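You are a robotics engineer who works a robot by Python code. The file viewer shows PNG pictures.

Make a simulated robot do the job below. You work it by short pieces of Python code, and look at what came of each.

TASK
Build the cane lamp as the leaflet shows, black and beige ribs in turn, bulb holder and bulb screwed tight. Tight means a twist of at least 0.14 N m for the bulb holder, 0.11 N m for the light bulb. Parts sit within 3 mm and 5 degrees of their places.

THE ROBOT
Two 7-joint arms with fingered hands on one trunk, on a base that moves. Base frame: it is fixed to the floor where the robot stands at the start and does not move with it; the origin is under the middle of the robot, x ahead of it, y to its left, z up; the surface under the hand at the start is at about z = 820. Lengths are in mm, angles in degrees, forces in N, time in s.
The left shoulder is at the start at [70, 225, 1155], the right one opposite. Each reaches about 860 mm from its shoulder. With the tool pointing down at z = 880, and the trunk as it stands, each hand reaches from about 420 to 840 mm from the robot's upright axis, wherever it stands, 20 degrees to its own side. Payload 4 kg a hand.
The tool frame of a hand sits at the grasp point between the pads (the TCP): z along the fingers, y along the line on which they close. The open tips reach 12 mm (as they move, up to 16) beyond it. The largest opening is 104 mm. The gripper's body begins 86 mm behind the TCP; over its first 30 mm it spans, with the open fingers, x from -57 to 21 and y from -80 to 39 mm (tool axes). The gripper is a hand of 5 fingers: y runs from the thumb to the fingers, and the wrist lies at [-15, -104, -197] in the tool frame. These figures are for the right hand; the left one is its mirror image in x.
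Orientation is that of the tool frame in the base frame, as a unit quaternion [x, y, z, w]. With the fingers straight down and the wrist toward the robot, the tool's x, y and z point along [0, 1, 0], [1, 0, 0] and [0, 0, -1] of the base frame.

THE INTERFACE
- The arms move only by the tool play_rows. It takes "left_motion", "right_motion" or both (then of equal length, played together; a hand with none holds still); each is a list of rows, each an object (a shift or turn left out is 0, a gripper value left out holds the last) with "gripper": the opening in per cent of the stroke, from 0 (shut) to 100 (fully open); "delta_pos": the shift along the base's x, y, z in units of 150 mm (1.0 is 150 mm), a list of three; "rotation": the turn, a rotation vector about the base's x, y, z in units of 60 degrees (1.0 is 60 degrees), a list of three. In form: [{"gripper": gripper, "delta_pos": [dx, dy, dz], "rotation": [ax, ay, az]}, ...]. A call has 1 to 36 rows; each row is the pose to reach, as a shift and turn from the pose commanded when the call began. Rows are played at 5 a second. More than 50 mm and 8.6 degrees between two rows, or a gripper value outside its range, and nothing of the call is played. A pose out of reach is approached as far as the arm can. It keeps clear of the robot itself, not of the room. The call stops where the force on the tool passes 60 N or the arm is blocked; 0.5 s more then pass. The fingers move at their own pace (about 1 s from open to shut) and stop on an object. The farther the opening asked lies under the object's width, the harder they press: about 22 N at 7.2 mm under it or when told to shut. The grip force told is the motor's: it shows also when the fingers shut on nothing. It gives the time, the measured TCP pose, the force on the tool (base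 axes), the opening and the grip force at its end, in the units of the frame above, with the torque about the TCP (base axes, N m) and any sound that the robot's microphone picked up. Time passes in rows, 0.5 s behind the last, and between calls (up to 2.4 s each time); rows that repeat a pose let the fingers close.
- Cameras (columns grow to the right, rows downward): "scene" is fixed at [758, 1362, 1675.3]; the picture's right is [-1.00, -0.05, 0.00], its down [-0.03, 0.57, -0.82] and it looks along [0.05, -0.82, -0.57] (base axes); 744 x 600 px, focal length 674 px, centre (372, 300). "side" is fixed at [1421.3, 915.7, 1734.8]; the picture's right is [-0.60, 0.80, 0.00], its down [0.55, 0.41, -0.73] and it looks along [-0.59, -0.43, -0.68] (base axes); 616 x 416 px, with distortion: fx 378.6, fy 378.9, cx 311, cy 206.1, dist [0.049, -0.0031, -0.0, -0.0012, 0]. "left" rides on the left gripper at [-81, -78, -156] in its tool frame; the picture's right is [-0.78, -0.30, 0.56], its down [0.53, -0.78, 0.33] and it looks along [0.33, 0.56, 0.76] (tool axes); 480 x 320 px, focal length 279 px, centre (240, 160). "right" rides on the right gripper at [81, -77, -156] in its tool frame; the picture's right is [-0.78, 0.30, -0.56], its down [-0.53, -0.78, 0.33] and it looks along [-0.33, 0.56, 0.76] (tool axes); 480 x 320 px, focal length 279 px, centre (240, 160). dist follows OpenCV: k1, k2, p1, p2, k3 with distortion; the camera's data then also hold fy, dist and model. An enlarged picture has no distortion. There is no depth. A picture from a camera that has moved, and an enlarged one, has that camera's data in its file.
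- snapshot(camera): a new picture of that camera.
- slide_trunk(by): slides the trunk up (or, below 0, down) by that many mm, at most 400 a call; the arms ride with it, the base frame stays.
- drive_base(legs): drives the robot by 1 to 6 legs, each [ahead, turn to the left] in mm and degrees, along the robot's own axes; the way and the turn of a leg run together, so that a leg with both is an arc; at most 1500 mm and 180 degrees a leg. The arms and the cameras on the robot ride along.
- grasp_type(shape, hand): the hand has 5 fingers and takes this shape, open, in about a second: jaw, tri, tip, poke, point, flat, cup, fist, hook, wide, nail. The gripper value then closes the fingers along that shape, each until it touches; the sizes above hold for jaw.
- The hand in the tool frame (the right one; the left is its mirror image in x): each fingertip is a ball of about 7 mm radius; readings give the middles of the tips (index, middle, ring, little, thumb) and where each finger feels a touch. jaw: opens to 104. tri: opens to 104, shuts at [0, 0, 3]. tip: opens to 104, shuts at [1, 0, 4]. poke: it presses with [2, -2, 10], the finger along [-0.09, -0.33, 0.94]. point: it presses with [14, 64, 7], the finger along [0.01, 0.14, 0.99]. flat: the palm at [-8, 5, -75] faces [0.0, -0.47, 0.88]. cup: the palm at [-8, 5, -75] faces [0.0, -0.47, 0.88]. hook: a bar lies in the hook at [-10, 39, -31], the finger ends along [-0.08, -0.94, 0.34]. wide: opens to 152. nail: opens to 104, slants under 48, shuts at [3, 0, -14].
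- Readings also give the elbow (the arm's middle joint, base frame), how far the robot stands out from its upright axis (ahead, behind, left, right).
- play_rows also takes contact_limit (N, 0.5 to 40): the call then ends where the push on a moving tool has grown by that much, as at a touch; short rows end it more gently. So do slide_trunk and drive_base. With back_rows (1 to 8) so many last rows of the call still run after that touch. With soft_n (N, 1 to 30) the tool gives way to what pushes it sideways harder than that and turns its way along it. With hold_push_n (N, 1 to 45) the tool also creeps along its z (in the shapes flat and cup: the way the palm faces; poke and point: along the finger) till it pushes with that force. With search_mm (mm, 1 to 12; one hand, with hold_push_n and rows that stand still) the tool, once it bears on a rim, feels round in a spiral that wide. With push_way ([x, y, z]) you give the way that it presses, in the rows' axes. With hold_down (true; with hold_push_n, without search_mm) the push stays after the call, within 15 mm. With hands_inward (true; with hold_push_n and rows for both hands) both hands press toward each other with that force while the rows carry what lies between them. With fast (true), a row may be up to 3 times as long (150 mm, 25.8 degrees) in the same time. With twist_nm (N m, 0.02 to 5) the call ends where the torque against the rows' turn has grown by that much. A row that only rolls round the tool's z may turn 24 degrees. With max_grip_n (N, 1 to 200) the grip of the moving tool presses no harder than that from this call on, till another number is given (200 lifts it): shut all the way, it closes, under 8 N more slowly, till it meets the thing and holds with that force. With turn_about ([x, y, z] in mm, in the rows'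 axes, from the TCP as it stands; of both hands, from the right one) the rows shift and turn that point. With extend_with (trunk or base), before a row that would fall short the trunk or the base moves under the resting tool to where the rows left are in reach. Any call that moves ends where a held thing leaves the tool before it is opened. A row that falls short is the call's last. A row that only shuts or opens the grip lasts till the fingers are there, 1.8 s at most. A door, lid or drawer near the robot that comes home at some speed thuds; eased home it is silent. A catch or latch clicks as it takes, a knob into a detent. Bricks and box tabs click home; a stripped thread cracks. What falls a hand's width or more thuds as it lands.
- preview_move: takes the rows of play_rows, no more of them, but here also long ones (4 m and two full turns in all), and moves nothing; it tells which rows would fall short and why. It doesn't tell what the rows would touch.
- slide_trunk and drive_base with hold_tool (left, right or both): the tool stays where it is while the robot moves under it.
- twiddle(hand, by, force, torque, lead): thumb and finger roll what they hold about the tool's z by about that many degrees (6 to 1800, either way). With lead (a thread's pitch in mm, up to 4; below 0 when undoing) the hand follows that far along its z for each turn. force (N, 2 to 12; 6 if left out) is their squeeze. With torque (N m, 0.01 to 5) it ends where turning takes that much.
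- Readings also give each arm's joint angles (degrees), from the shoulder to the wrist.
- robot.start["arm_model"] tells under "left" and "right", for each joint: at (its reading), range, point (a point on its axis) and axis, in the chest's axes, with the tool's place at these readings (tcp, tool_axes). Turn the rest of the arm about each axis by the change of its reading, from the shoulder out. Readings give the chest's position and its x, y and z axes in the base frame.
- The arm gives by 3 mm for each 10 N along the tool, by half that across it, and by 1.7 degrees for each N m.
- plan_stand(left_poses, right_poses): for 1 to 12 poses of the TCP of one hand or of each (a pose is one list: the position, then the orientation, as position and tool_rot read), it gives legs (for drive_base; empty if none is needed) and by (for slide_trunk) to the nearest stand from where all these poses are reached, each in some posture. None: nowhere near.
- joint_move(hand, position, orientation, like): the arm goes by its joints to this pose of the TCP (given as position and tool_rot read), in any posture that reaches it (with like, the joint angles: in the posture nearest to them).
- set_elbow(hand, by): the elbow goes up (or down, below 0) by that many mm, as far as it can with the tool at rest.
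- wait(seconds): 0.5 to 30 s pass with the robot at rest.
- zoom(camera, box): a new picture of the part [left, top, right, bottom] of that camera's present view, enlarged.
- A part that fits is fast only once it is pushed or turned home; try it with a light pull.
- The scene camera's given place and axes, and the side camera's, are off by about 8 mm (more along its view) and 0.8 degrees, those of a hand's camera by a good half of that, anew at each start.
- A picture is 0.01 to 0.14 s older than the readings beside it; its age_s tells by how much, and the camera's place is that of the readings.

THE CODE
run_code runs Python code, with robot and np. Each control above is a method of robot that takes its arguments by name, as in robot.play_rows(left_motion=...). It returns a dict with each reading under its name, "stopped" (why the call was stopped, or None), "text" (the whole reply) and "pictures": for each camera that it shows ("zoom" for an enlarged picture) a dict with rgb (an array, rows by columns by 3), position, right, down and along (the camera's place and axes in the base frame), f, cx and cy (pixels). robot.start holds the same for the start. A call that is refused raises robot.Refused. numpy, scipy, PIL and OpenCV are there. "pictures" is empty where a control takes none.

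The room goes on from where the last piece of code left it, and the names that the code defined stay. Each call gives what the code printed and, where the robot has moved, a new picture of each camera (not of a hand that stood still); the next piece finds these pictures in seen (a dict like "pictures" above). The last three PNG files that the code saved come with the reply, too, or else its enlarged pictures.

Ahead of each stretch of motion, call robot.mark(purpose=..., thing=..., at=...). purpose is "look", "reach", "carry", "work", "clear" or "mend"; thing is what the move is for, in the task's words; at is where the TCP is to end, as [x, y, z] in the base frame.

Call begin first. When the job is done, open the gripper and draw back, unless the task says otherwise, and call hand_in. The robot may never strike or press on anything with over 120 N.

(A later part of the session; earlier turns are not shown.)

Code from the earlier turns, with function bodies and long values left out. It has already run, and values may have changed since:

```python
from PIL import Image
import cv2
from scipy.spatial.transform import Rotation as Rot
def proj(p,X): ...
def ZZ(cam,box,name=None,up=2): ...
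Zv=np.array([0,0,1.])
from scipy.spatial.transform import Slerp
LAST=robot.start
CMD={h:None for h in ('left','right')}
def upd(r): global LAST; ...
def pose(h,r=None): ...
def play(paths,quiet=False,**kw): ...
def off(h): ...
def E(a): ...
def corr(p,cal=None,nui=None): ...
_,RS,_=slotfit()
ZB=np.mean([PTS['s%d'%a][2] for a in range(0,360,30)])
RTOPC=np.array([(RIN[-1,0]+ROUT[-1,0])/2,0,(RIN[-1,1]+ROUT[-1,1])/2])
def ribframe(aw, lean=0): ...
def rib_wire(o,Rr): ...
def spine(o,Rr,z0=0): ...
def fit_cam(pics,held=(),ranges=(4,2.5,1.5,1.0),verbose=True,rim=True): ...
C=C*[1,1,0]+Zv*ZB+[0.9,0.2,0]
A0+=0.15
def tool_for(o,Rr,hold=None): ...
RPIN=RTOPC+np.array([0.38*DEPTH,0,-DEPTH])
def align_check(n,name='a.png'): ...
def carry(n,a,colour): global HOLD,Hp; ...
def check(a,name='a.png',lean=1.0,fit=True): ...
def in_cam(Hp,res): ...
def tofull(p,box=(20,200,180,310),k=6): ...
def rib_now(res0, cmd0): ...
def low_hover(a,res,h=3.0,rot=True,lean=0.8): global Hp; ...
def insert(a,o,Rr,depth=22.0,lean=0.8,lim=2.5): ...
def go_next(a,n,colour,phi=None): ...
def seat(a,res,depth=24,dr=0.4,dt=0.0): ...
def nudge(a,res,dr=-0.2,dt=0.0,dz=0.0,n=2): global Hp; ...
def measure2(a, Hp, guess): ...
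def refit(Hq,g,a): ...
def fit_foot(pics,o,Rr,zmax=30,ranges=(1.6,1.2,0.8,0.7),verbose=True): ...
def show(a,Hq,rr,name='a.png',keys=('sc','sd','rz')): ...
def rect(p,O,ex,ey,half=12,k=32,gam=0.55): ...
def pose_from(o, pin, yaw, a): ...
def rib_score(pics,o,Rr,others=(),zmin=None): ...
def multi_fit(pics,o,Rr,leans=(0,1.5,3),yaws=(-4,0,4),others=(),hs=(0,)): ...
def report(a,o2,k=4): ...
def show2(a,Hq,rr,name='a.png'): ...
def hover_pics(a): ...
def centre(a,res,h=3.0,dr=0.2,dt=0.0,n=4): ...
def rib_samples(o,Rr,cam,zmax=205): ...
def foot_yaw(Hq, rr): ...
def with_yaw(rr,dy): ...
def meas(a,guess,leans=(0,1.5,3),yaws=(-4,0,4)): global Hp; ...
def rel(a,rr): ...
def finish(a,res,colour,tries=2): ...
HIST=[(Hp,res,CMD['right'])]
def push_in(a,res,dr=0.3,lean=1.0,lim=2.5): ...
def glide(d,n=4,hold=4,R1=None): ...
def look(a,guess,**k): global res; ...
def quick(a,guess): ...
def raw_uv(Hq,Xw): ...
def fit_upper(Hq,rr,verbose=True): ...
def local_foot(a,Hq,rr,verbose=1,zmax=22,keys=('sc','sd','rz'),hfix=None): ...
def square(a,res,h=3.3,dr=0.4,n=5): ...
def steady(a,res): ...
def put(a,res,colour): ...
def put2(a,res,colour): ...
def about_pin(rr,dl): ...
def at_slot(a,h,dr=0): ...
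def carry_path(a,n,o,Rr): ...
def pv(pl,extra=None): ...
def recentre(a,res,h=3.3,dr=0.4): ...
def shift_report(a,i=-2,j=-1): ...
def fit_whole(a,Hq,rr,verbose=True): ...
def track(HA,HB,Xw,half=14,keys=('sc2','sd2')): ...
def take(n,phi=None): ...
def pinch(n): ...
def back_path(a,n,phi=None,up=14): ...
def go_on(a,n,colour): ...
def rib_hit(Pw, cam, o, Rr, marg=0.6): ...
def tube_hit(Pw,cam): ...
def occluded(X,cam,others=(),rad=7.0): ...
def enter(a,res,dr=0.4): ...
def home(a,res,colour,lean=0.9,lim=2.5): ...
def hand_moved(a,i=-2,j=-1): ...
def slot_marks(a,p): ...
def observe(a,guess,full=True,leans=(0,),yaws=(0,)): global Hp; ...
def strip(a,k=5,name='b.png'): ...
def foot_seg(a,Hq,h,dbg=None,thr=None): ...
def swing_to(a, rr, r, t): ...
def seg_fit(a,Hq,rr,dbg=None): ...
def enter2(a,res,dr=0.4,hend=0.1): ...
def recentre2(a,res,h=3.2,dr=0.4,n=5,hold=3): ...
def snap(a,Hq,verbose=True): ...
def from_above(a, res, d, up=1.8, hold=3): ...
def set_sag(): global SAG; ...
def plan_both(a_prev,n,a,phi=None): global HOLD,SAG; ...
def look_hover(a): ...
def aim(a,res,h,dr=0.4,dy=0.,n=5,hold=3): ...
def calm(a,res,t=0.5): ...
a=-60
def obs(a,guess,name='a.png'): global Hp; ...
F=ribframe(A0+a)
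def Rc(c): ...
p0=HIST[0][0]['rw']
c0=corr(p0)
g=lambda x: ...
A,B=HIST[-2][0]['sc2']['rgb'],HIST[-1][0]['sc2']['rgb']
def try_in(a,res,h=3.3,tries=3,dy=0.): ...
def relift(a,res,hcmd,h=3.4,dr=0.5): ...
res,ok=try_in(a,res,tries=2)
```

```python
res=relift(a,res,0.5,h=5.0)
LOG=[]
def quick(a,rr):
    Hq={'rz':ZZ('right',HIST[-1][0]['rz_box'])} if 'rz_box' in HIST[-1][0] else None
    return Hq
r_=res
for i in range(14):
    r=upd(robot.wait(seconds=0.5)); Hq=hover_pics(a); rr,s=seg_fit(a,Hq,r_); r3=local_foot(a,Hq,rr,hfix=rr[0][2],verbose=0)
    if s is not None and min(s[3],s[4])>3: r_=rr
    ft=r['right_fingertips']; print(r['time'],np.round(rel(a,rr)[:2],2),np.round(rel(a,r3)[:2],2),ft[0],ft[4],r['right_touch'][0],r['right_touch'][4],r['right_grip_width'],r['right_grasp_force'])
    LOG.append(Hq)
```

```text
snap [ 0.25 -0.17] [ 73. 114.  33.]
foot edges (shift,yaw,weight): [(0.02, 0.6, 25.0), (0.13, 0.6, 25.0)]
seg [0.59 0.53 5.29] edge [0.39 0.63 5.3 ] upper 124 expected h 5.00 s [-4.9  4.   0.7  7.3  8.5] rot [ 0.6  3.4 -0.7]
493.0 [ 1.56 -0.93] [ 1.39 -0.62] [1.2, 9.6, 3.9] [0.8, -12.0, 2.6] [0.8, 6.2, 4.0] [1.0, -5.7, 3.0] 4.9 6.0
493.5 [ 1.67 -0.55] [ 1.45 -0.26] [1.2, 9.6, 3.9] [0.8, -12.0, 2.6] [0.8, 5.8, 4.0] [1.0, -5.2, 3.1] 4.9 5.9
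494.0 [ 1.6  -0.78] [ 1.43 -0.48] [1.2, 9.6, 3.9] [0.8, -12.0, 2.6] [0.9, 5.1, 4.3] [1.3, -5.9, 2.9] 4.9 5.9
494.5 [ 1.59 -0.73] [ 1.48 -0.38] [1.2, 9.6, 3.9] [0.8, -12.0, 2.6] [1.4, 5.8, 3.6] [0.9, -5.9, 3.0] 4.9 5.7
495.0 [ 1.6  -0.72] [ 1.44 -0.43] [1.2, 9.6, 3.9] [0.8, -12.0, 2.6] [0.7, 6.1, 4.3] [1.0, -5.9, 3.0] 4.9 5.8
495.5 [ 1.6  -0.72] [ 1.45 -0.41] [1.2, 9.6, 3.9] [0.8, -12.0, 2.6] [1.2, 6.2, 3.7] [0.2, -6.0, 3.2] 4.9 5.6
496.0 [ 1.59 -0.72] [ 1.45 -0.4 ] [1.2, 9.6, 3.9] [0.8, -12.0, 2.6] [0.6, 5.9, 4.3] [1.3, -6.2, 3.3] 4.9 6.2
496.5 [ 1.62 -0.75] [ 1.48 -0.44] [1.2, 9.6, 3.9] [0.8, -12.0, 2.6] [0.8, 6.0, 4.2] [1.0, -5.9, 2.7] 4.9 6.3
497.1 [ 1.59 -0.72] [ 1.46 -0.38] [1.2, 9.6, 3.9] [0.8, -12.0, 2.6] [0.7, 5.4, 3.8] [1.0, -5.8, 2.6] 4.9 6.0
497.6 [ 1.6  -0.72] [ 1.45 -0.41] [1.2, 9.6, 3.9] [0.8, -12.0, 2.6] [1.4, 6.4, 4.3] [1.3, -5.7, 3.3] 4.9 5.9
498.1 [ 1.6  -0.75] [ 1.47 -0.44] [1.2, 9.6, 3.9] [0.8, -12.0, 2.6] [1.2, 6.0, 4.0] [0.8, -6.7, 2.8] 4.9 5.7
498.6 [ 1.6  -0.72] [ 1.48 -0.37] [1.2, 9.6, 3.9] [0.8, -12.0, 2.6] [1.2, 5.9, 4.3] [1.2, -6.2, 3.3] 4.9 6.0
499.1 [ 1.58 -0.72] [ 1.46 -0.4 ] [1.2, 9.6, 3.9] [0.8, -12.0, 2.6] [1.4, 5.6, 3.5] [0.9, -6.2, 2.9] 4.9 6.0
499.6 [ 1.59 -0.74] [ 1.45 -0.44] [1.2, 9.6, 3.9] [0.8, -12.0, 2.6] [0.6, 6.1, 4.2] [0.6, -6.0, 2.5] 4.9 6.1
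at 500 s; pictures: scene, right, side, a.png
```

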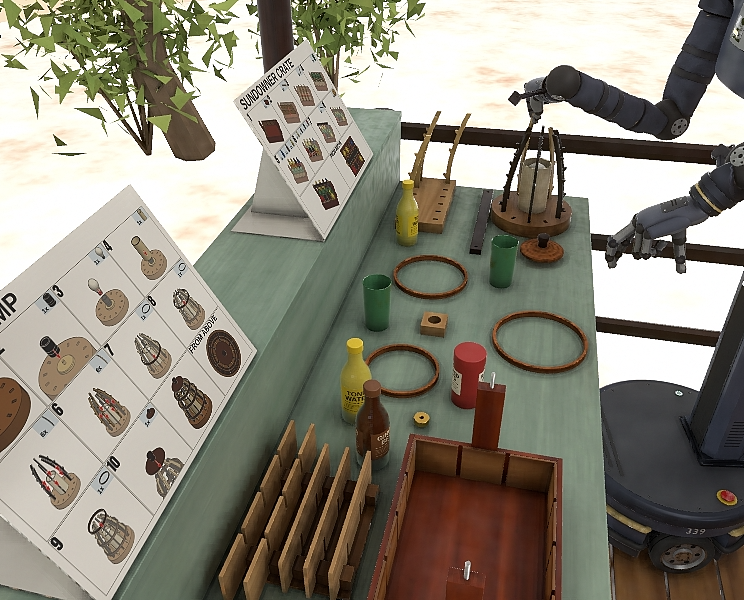

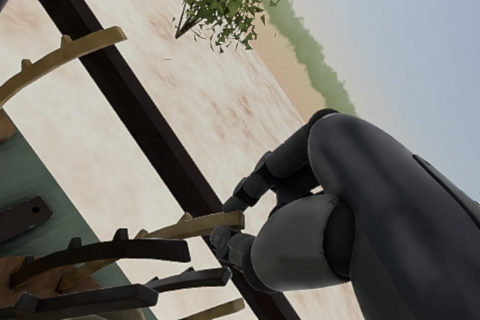

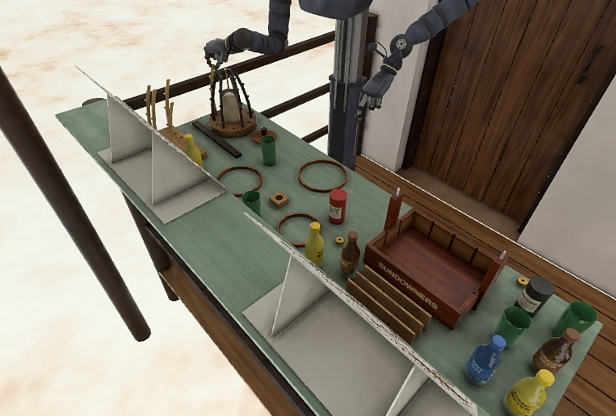

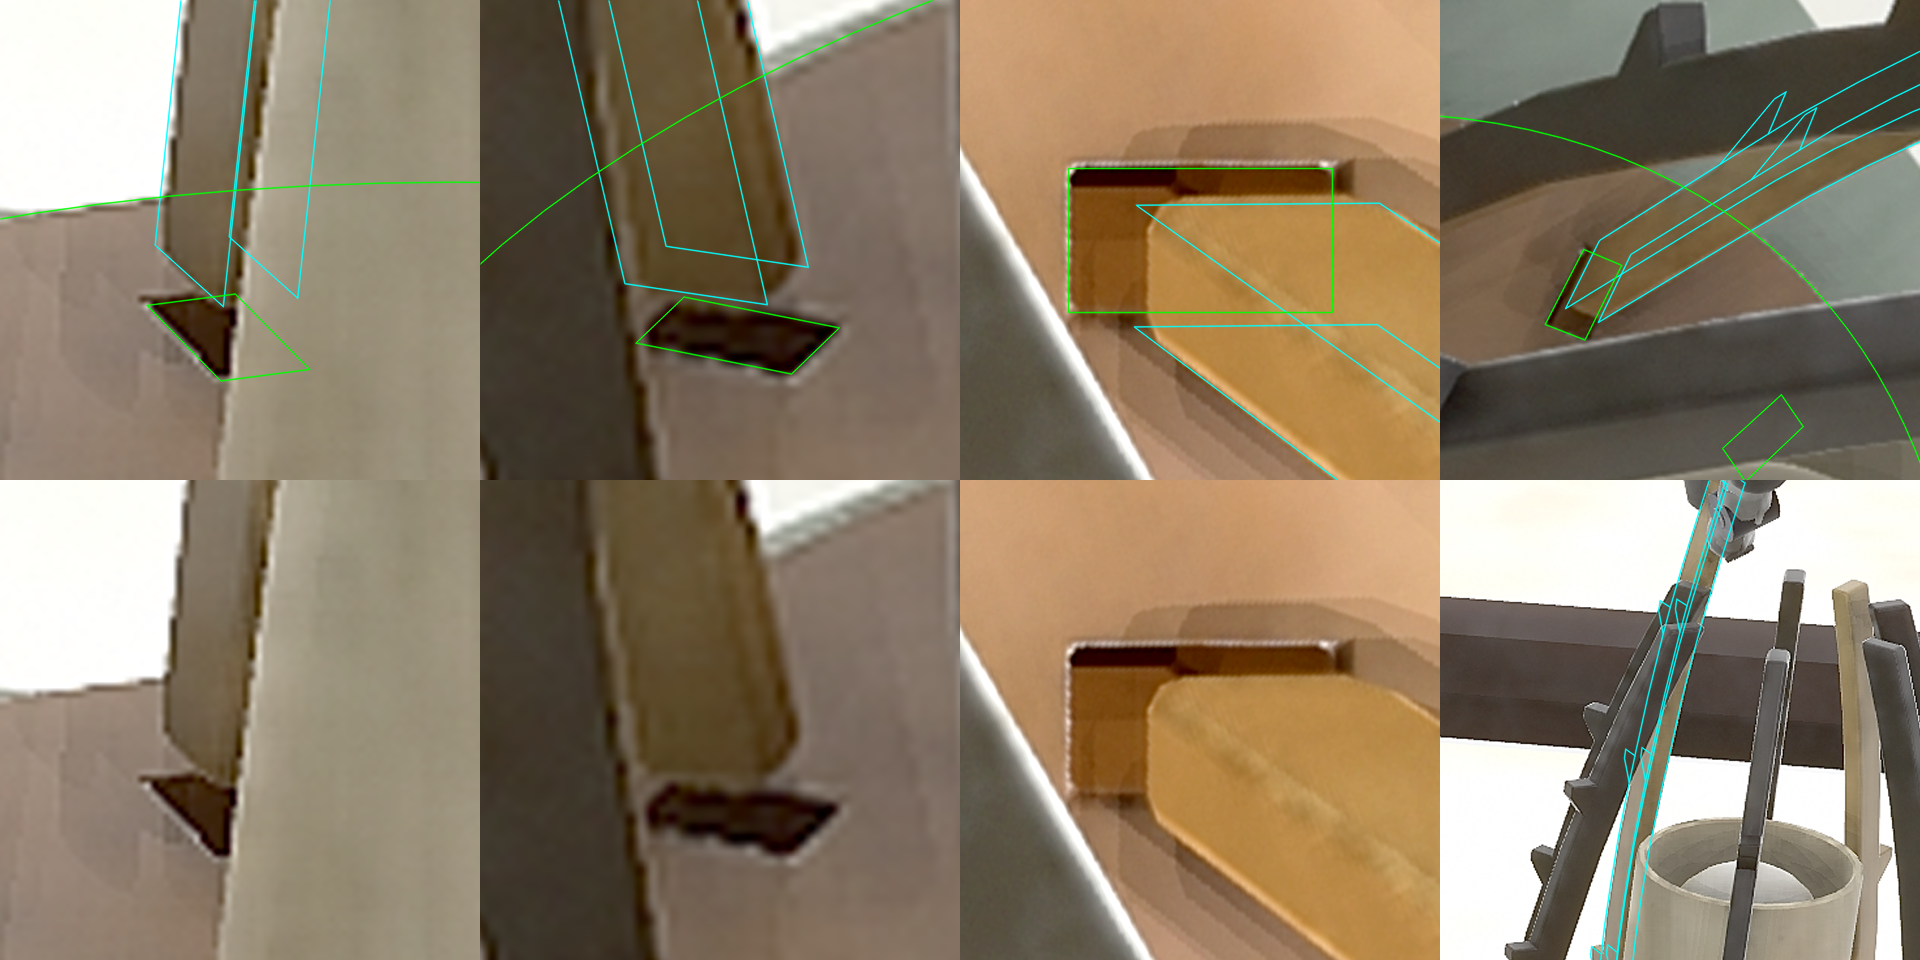

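```python
res=obs(a,r_); e=rel(a,res)
if np.hypot(e[0]-1.5,e[1]+0.55)<0.6:
    res=enter2(a,res,dr=0.5); strip(a,3)
```

```text
snap [ 0.27 -0.07] [ 80. 108.  31.]
foot edges (shift,yaw,weight): [(0.16, 0.6, 25.0), (0.01, 0.6, 25.0)]
seg [0.74 0.55 5.39] edge [0.65 0.52 5.45] upper 123 expected h 5.40 s [-4.7  4.   0.9  6.8  9.3] rot [ 0.6  3.3 -0.7]
at 500 s; pictures: a.png
```

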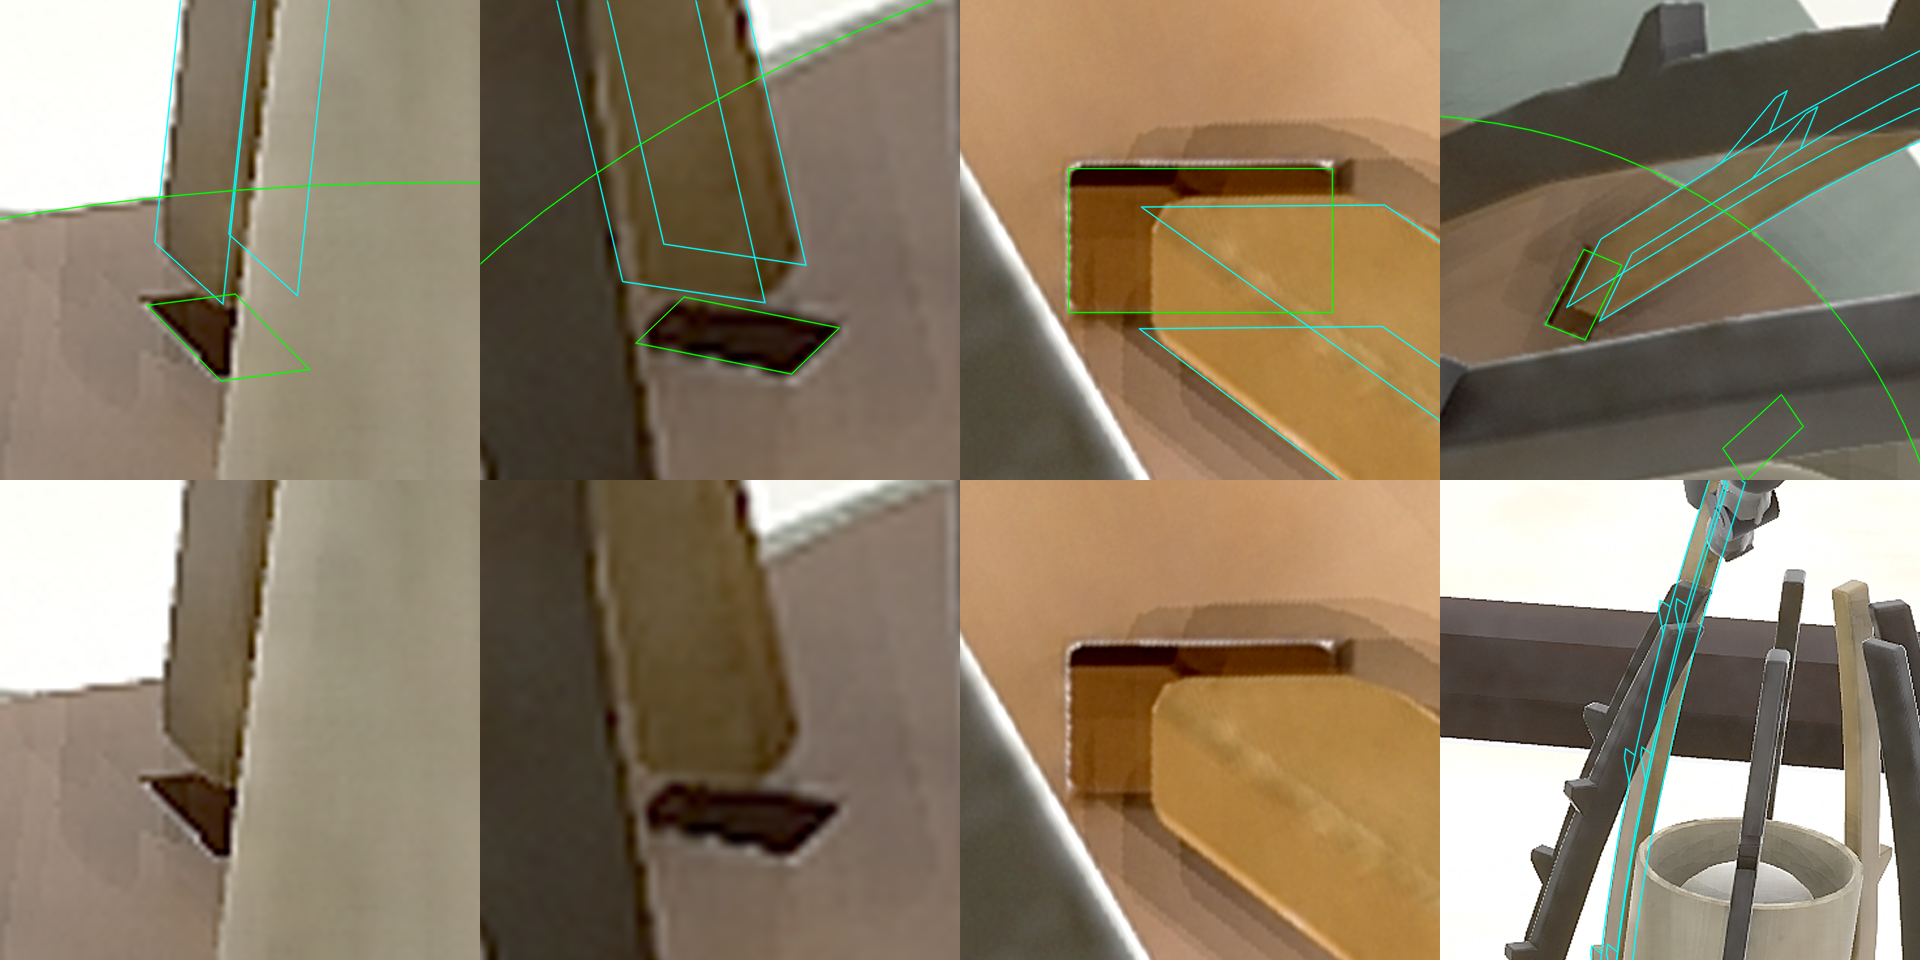

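```python
res=enter2(a,res,dr=0.5); strip(a,3)
```

```text
F [-0.2, 0.5, 4.8]
snap [-0.5  -0.66] [75. 23. 24.]
foot edges (shift,yaw,weight): [(-0.08, -0.8, 24.1), (0.02, 14.7, 24.0)]
seg [-3.6   0.71  1.95] edge [-3.29  1.02  1.86] upper 129 expected h 0.50 s [-9.1  4.2 -5.6  3.2  5.5] rot [ 0.8  4.4 -0.7]
at 502 s; pictures: scene, right, side, a.png, b.png
```

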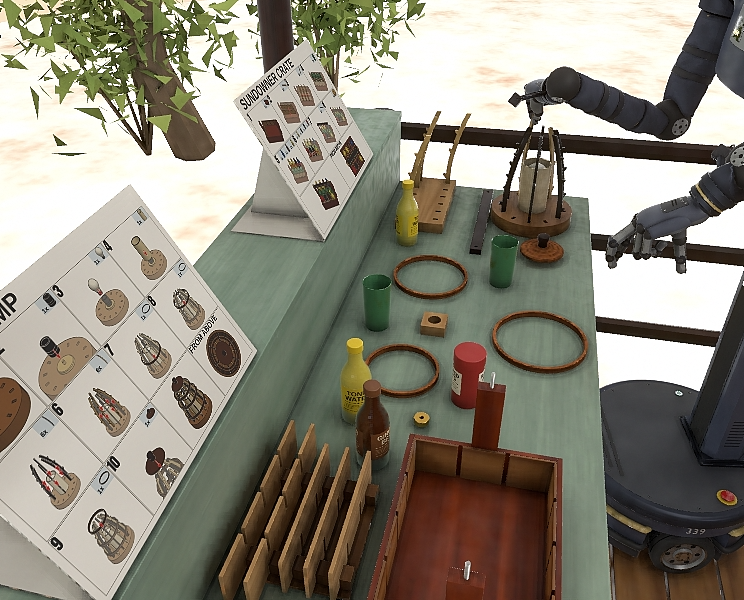

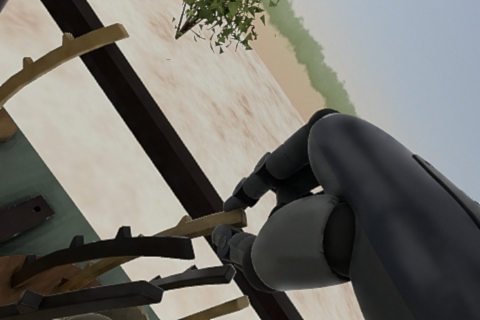

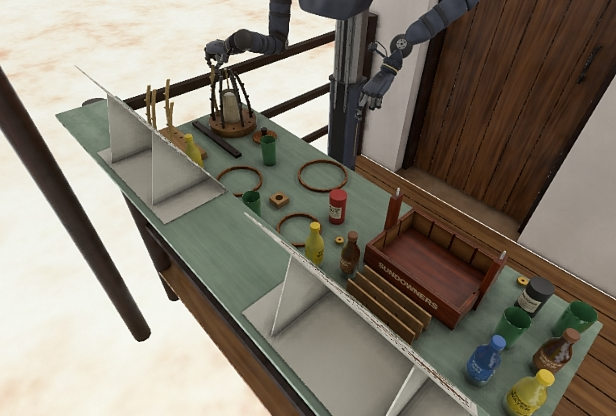

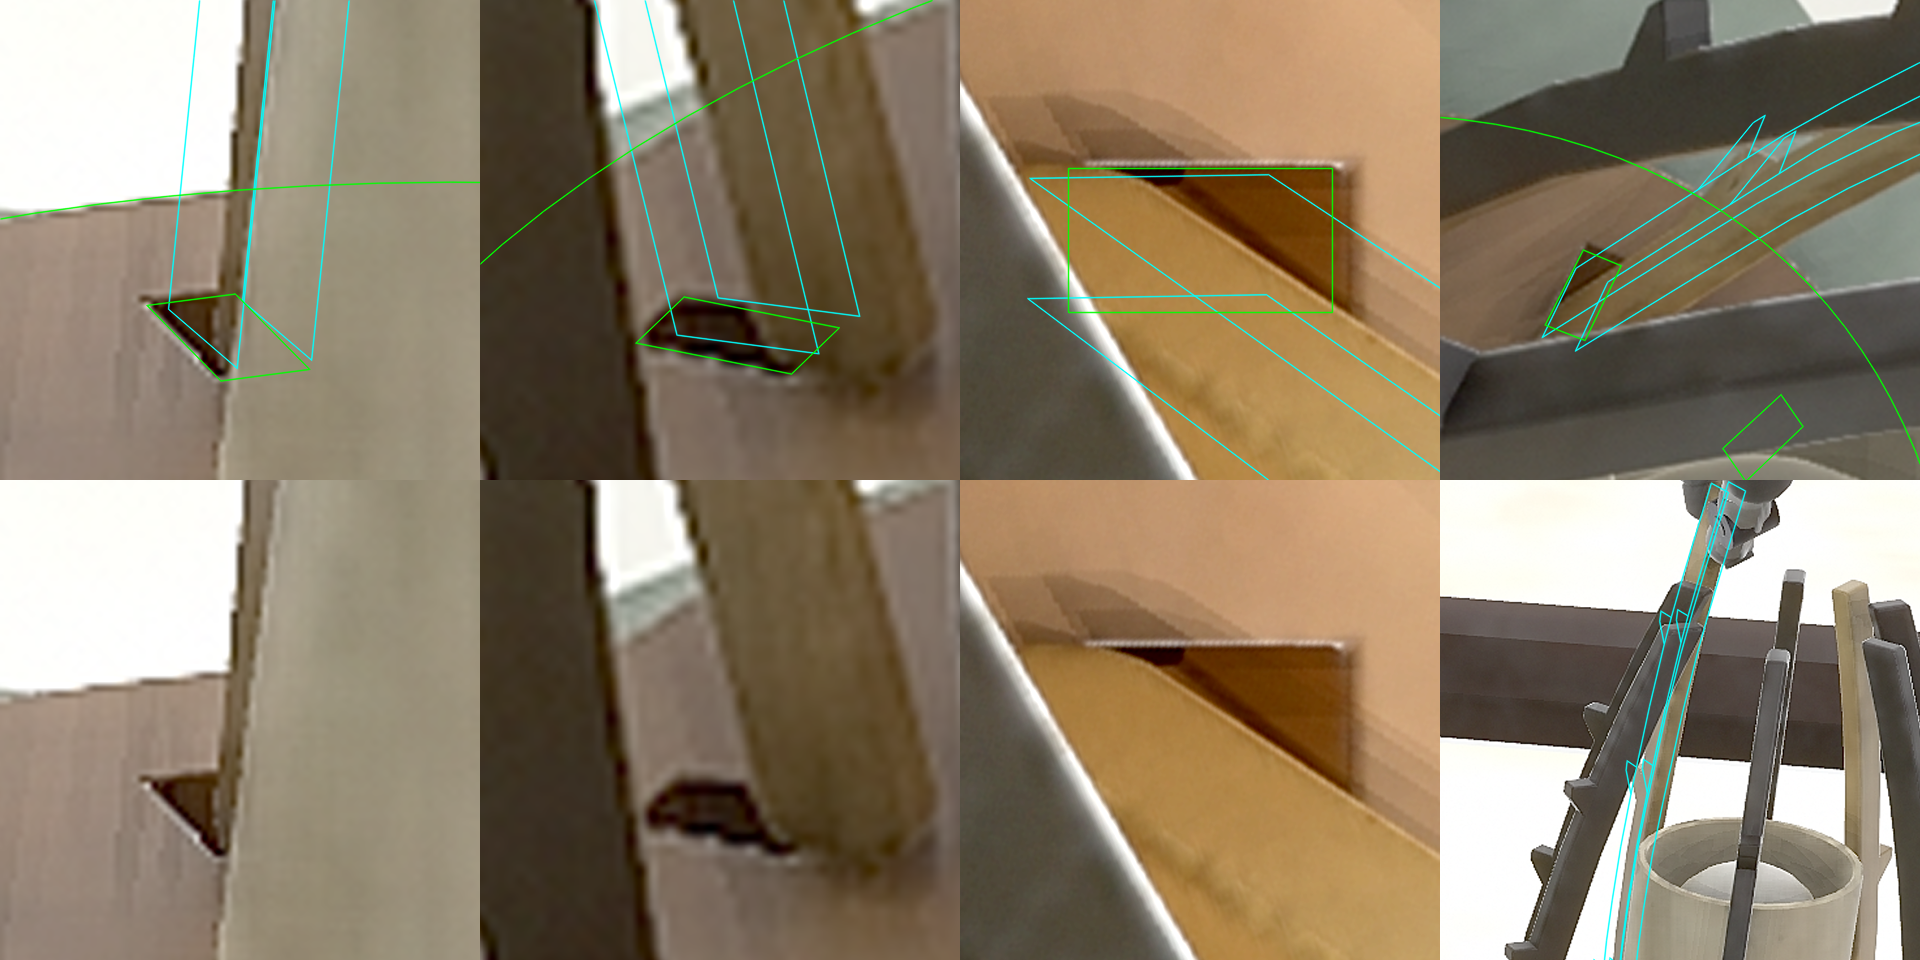

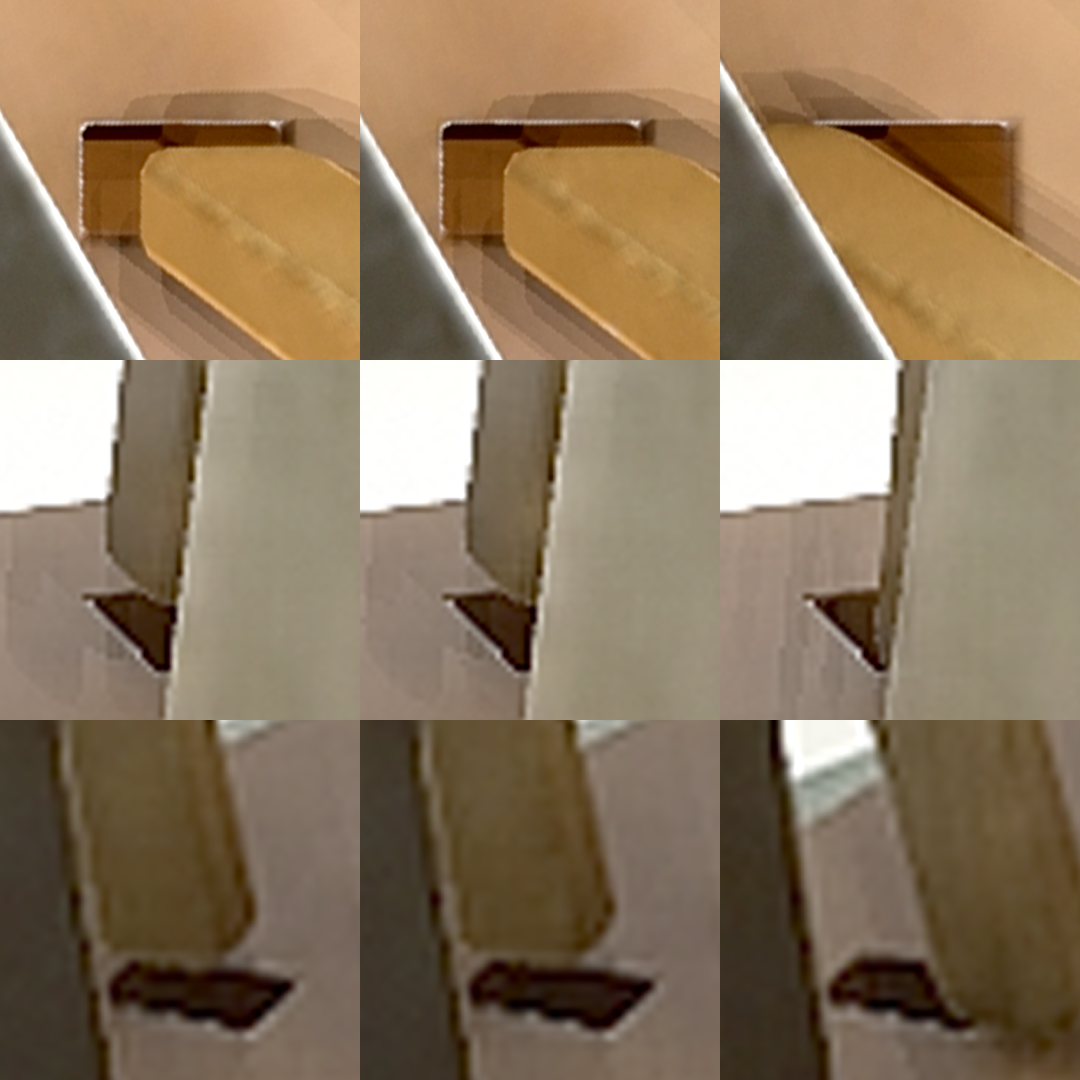

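```python
g=swing_to(a,HIST[-2][1],-9,0.5); g=(g[0]+Zv*(ZB+1.8-g[0][2]),g[1])
Hq=HIST[-1][0]; fit_cam([Hq['rw'],Hq['rz']],[spine(*g,6)],verbose=True)
o2=multi_fit([Hq[k] for k in ('sc','sd','rw','rz','sc2','sd2')],*g,(0,1,-1),(0,)); report(a,o2,2); rr=o2[0][1]
r3=local_foot(a,Hq,rr,hfix=rr[0][2]); print(np.degrees(Rot.from_matrix(F.T@r3[1]).as_rotvec())); show2(a,Hq,r3)
print(LAST['right_touch'],LAST['right_fingertips'],LAST['right_grip_width'])
```

```text
cam [-0.29 -0.01 -0.43  0.   -0.08  0.  ] res 0.12 [12, 8]
301 [-10.97   0.83   1.95] [ 0.93  6.52 -0.44]
299 [-10.96   0.8    2.01] [ 0.94  6.54 -0.27]
LOCAL 47 [-10.88   0.92   1.97] ['scene n13 0.06', 'side n26 0.03', 'right n12 -0.05'] | others [0.9, 0.91, 0.93]
[ 0.93  6.52 -0.44]
[[1.3, 6.6, 4.8], None, None, None, [0.2, -4.6, 3.3]] [[1.2, 11.4, 4.8], [-7.7, -3.1, -59.2], [-25.4, -4.2, -66.2], [-37.6, -4.9, -69.8], [0.0, -11.4, 2.8]] 3.5
at 502 s; pictures: a.png
```

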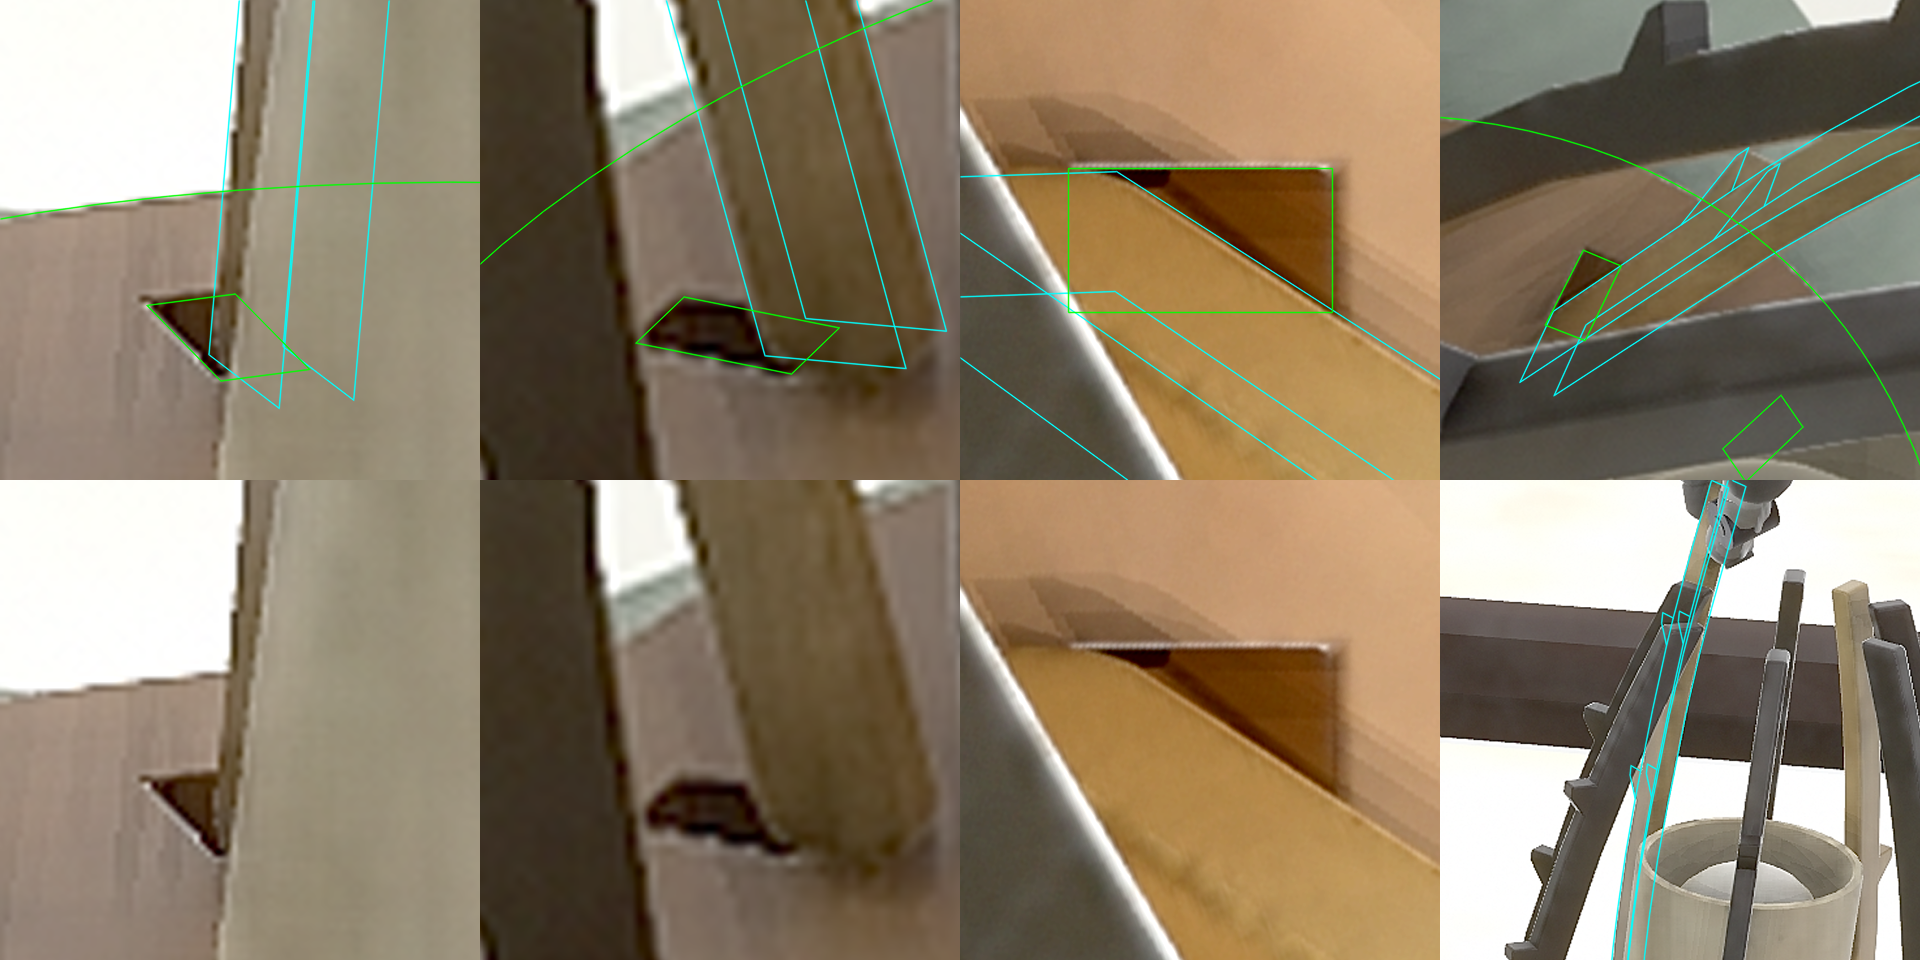

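```python
pq,Rq=pose('right'); p,R=CMD['right']; print(off('right'))
hold_=(R.T@(r3[0]-Zv*2.6-p),R.T@r3[1])
tgt=(C+E(A0+a)*(RS+0.5)+Zv*7.0,F@Rot.from_rotvec(np.radians([0.7,-0.3,-0.2])).as_matrix())
t=tool_for(*tgt,hold_); print(F.T@(t[0]-p))
sl=Slerp([0,1],Rot.from_matrix([R,t[1]]))
pl=[(p+Zv*z,R,None) for z in (2,5,7.5)]
for u in (0.06,0.2,0.4,0.62,0.82,0.95,1.0):
    pl.append((p+Zv*7.5+(t[0]-p-Zv*7.5)*u+Zv*2*np.sin(np.pi*u),sl(u).as_matrix(),None))
fin=tool_for(C+E(A0+a)*RS-Zv*20,ribframe(A0+a,1.0),hold_)
print(pv(pl+[(fin[0],fin[1],None)]))
```

```text
[-1.89 -0.49  1.07]
[-15.21  -0.07   4.08]
every row is in reach
at 502 s; pictures: scene, side
```

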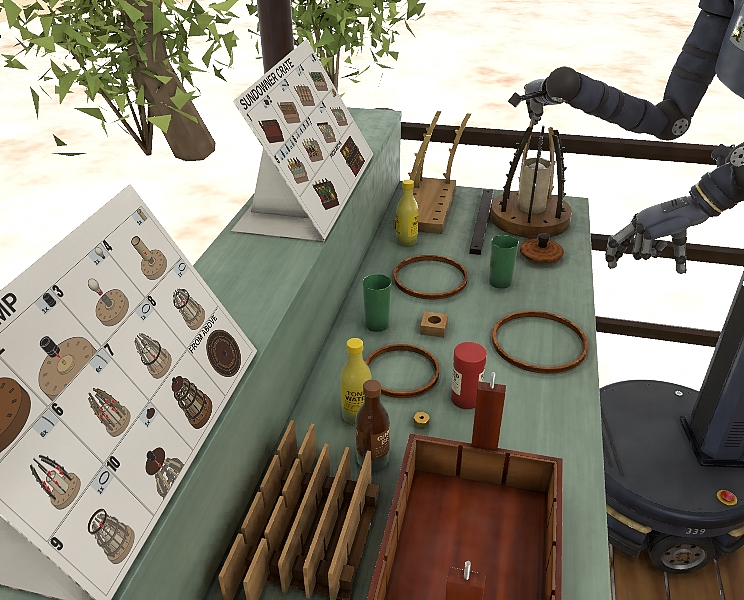

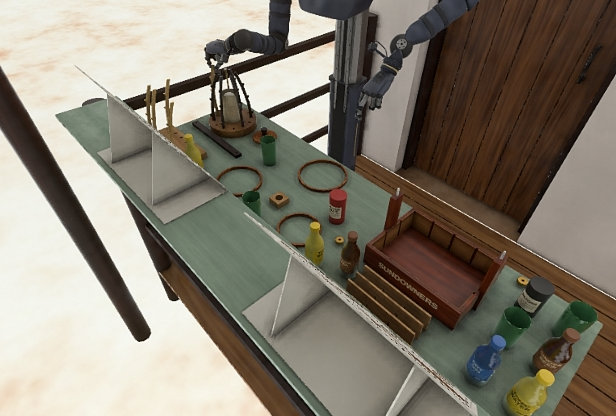

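```python
for Hq,rr_,cm in HIST[:-1]:
    r4=local_foot(a,Hq,rr_,hfix=rr_[0][2],keys=('sc','sd'),verbose=0); print(np.round(rel(a,rr_),2),np.round(rel(a,r4)-rel(a,rr_),2))
robot.mark(purpose='mend',thing='beige rib',at=[float(x) for x in t[0]])
play({'right':pl},quiet=True); upd(robot.wait(seconds=1.0))
Hp=hover_pics(a); fit_cam([Hp['rw'],Hp['rz']],[spine(*tgt,6)],verbose=True)
o2=multi_fit([Hp[k] for k in ('sc','sd','sc2','sd2')],*tgt,(0,1.3,-1.3,2.6),(0,)); report(a,o2,2); rr=o2[0][1]
up=fit_upper(Hp,rr); print([(int(s),np.round(rel(a,q),2)) for s,q in up])
r4=local_foot(a,Hp,rr,hfix=up[0][1][0][2]+0.3,keys=('sc','sd')); show2(a,Hp,r4); HIST.append((Hp,r4,CMD['right'])); print(LAST['right_joint angles'])
```

```text
[1.9  2.73 1.94] [-0.06 -0.32 -0.04]
[-0.36  0.36  3.43] [ 0.   -0.22 -0.05]
[ 5.04 -2.83  1.72] [-0.03 -0.07  0.  ]
[0.49 0.58 5.28] [ 0.38 -0.39 -0.  ]
[0.7  0.53 5.38] [-0.04 -0.05 -0.01]
cam [ 0.02  0.06 -0.01 -0.01  0.   -0.01] res 0.02 [1, 0]
249 [-0.81 -0.89  5.49] [ 0.94  0.47 -2.23]
249 [-0.82 -0.89  5.46] [ 0.95  0.47 -2.31]
[(141, array([-0.95, -0.97,  5.93])), (141, array([-0.9 , -1.07,  5.88])), (140, array([-0.91, -1.06,  5.91]))]
LOCAL 26 [ 0.27 -1.75  6.28] ['scene n13 -0.12', 'side n13 0.16'] | others [-1.52, -0.56, -1.02]
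[8.8, -1.5, -21.2, 101.9, -72.0, -112.1, 62.5]
at 505 s; pictures: scene, right, side, a.png
```

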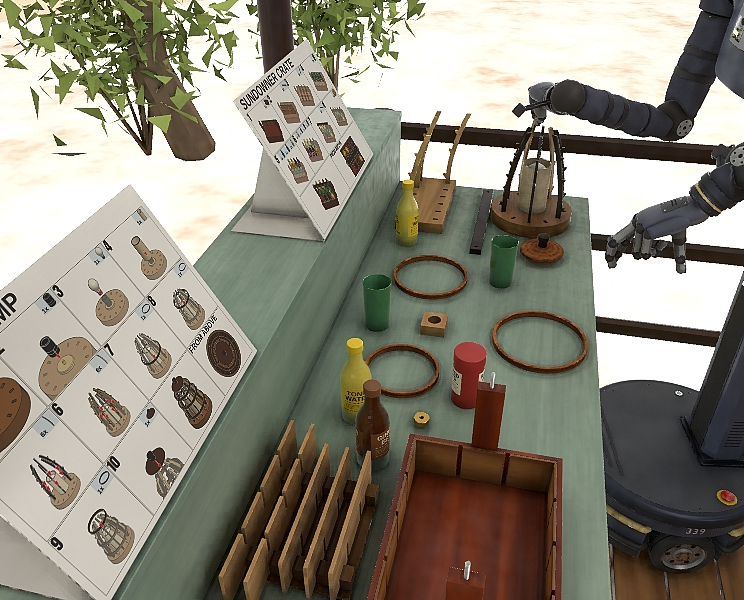

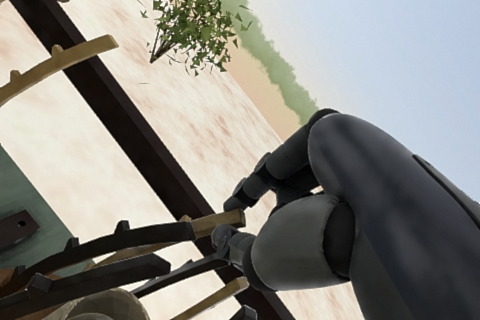

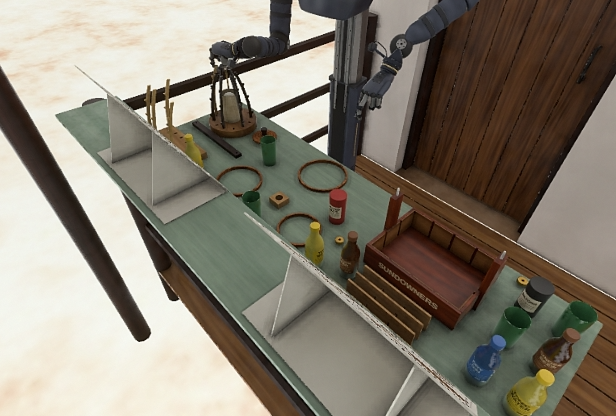

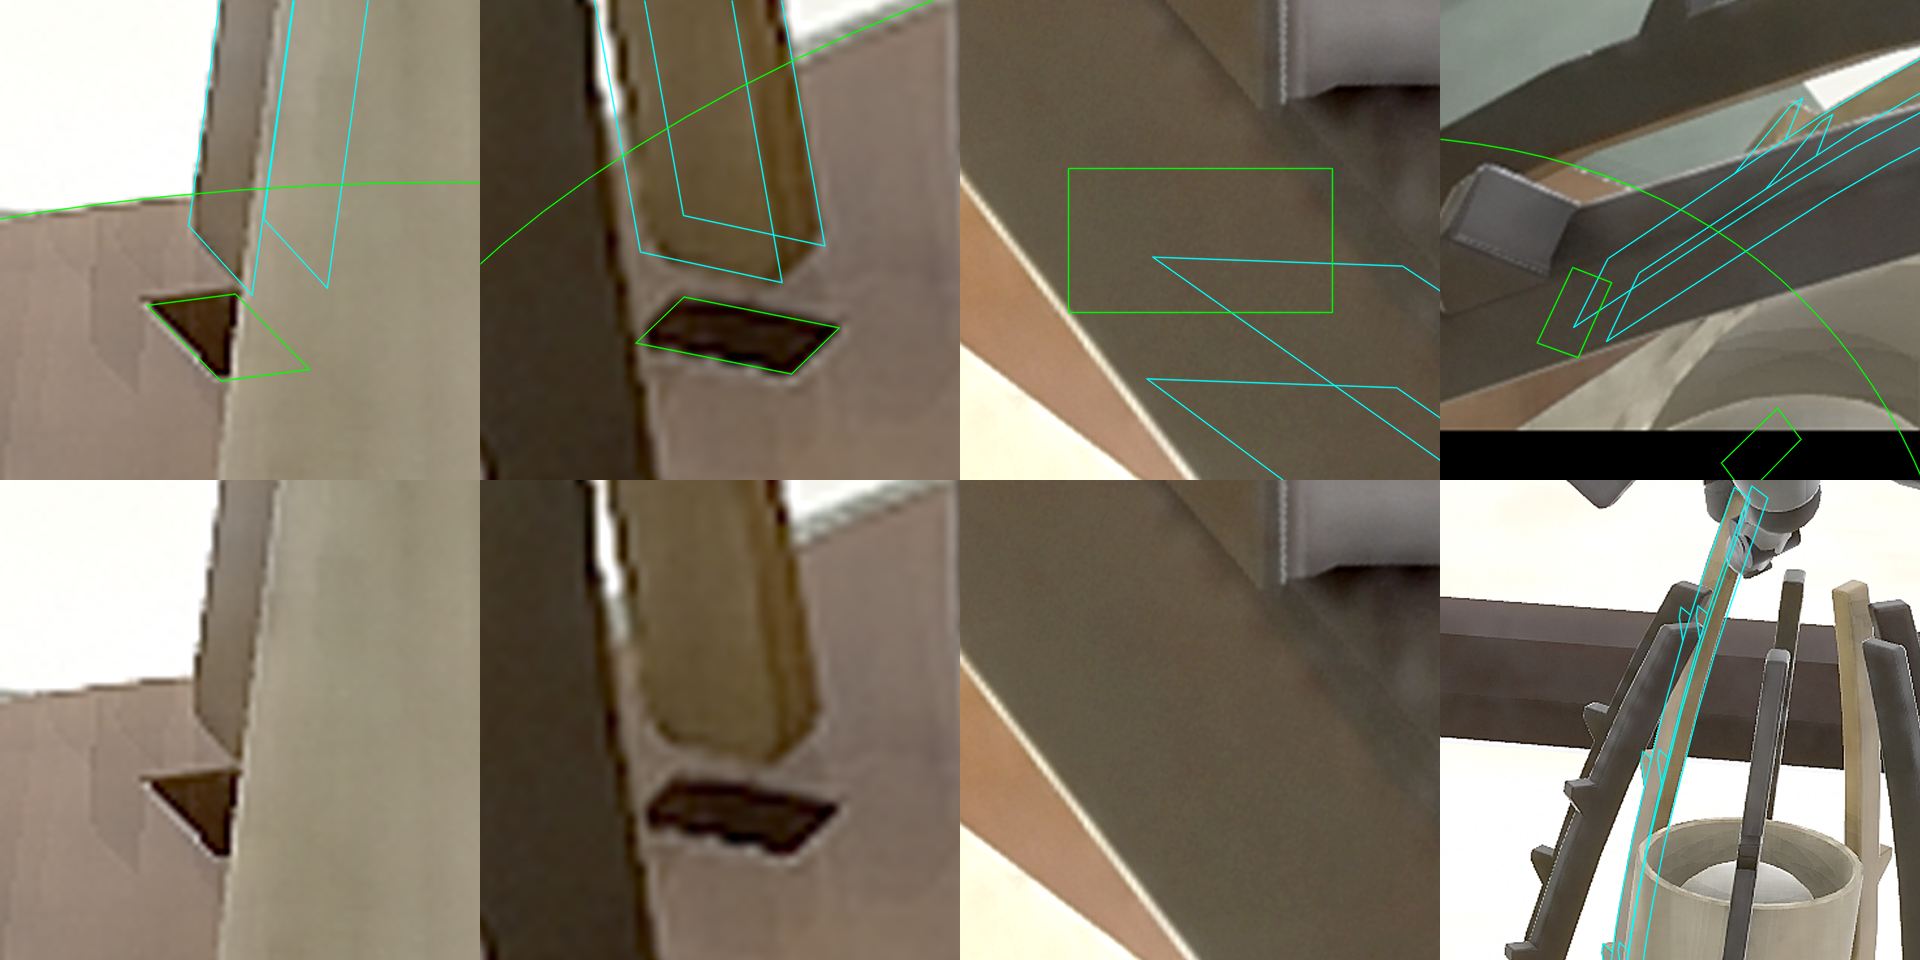

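```python
W0=rib_wire(np.zeros(3),np.eye(3)); print([w.shape for w in W0]); print(np.round(W0[0][:12],2)); print(np.round(W0[0][-8:],2)); print(RPIN,RTOPC)
print(np.round(spine(np.zeros(3),np.eye(3))[:14],2))
```

```text
[(30, 3), (4, 3), (4, 3), (4, 3), (30, 3), (4, 3), (4, 3), (4, 3)]
[[ -6.15  -3.     0.  ]
 [ -6.13  -3.    20.23]
 [ -6.15  -3.    38.24]
 [ -6.33  -3.    58.25]
 [ -7.32  -3.    73.27]
 [ -9.7   -3.    93.32]
 [-13.48  -3.   113.41]
 [-16.23  -3.   125.47]
 [-20.79  -3.   146.57]
 [-26.92  -3.   168.7 ]
 [-32.29  -3.   184.82]
 [-37.77  -3.   199.93]]
[[ 2.5  -3.   93.07]
 [ 4.88 -3.   73.01]
 [ 6.07 -3.   57.99]
 [ 6.16 -3.   47.98]
 [ 6.18 -3.   34.98]
 [ 6.17 -3.   19.98]
 [ 6.15 -3.    0.  ]
 [-6.15 -3.    0.  ]]
[-38.19   0.   217.73] [-41.99   0.   227.73]
[[ 0.    0.    0.  ]
 [ 0.    0.    3.  ]
 [ 0.01  0.    6.  ]
 [ 0.01  0.    9.  ]
 [ 0.01  0.   12.  ]
 [ 0.02  0.   15.  ]
 [ 0.02  0.   18.  ]
 [ 0.02  0.   21.  ]
 [ 0.02  0.   24.  ]
 [ 0.02  0.   27.  ]
 [ 0.02  0.   30.  ]
 [ 0.02  0.   33.  ]
 [ 0.02  0.   36.  ]
 [ 0.01  0.   39.  ]]
at 505 s; pictures: none, as the robot has not moved
```

```python
def rib_strip(p,rr,z0=-8,z1=36,half=12,k=12):
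    c=corr(p); o,Rr=rr; ez=Rr[:,2]; v=o+ez*12-c['position']; v/=np.linalg.norm(v); ex=np.cross(v,ez); ex/=np.linalg.norm(ex)
    if ex@c['right']<0: ex=-ex
    s=(np.arange(2*half*k)+0.5)/k-half; z=z1-(np.arange((z1-z0)*k)+0.5)/k
    P=o+s[None,:,None]*ex+z[:,None,None]*ez; uv=proj(c,P.reshape(-1,3)).reshape(len(z),len(s),2).astype(np.float32)
    im=cv2.remap(p['rgb'],uv[...,0],uv[...,1],cv2.INTER_CUBIC)
    cs=np.array([[x,y,0] for x in (-6.15,6.15) for y in (-3,3)])@Rr.T@ex
    return im,s,z,cs,ex
ims=[]
for key in ('sc','sd'):
    row=[]
    for Hq,rr_,cm in HIST[:-2]+[(Hp,with_yaw(r4,1.9),None)]:
        im,s,z,cs,ex=rib_strip(Hq[key],rr_); im=im.copy()
        for x in cs: im[::8,int((x+12)*12)]=(0,255,255)
        row.append(im)
    ims.append(np.hstack(row))
Image.fromarray(np.vstack(ims)).save('a.png')
```

```text
at 505 s; pictures: a.png
```

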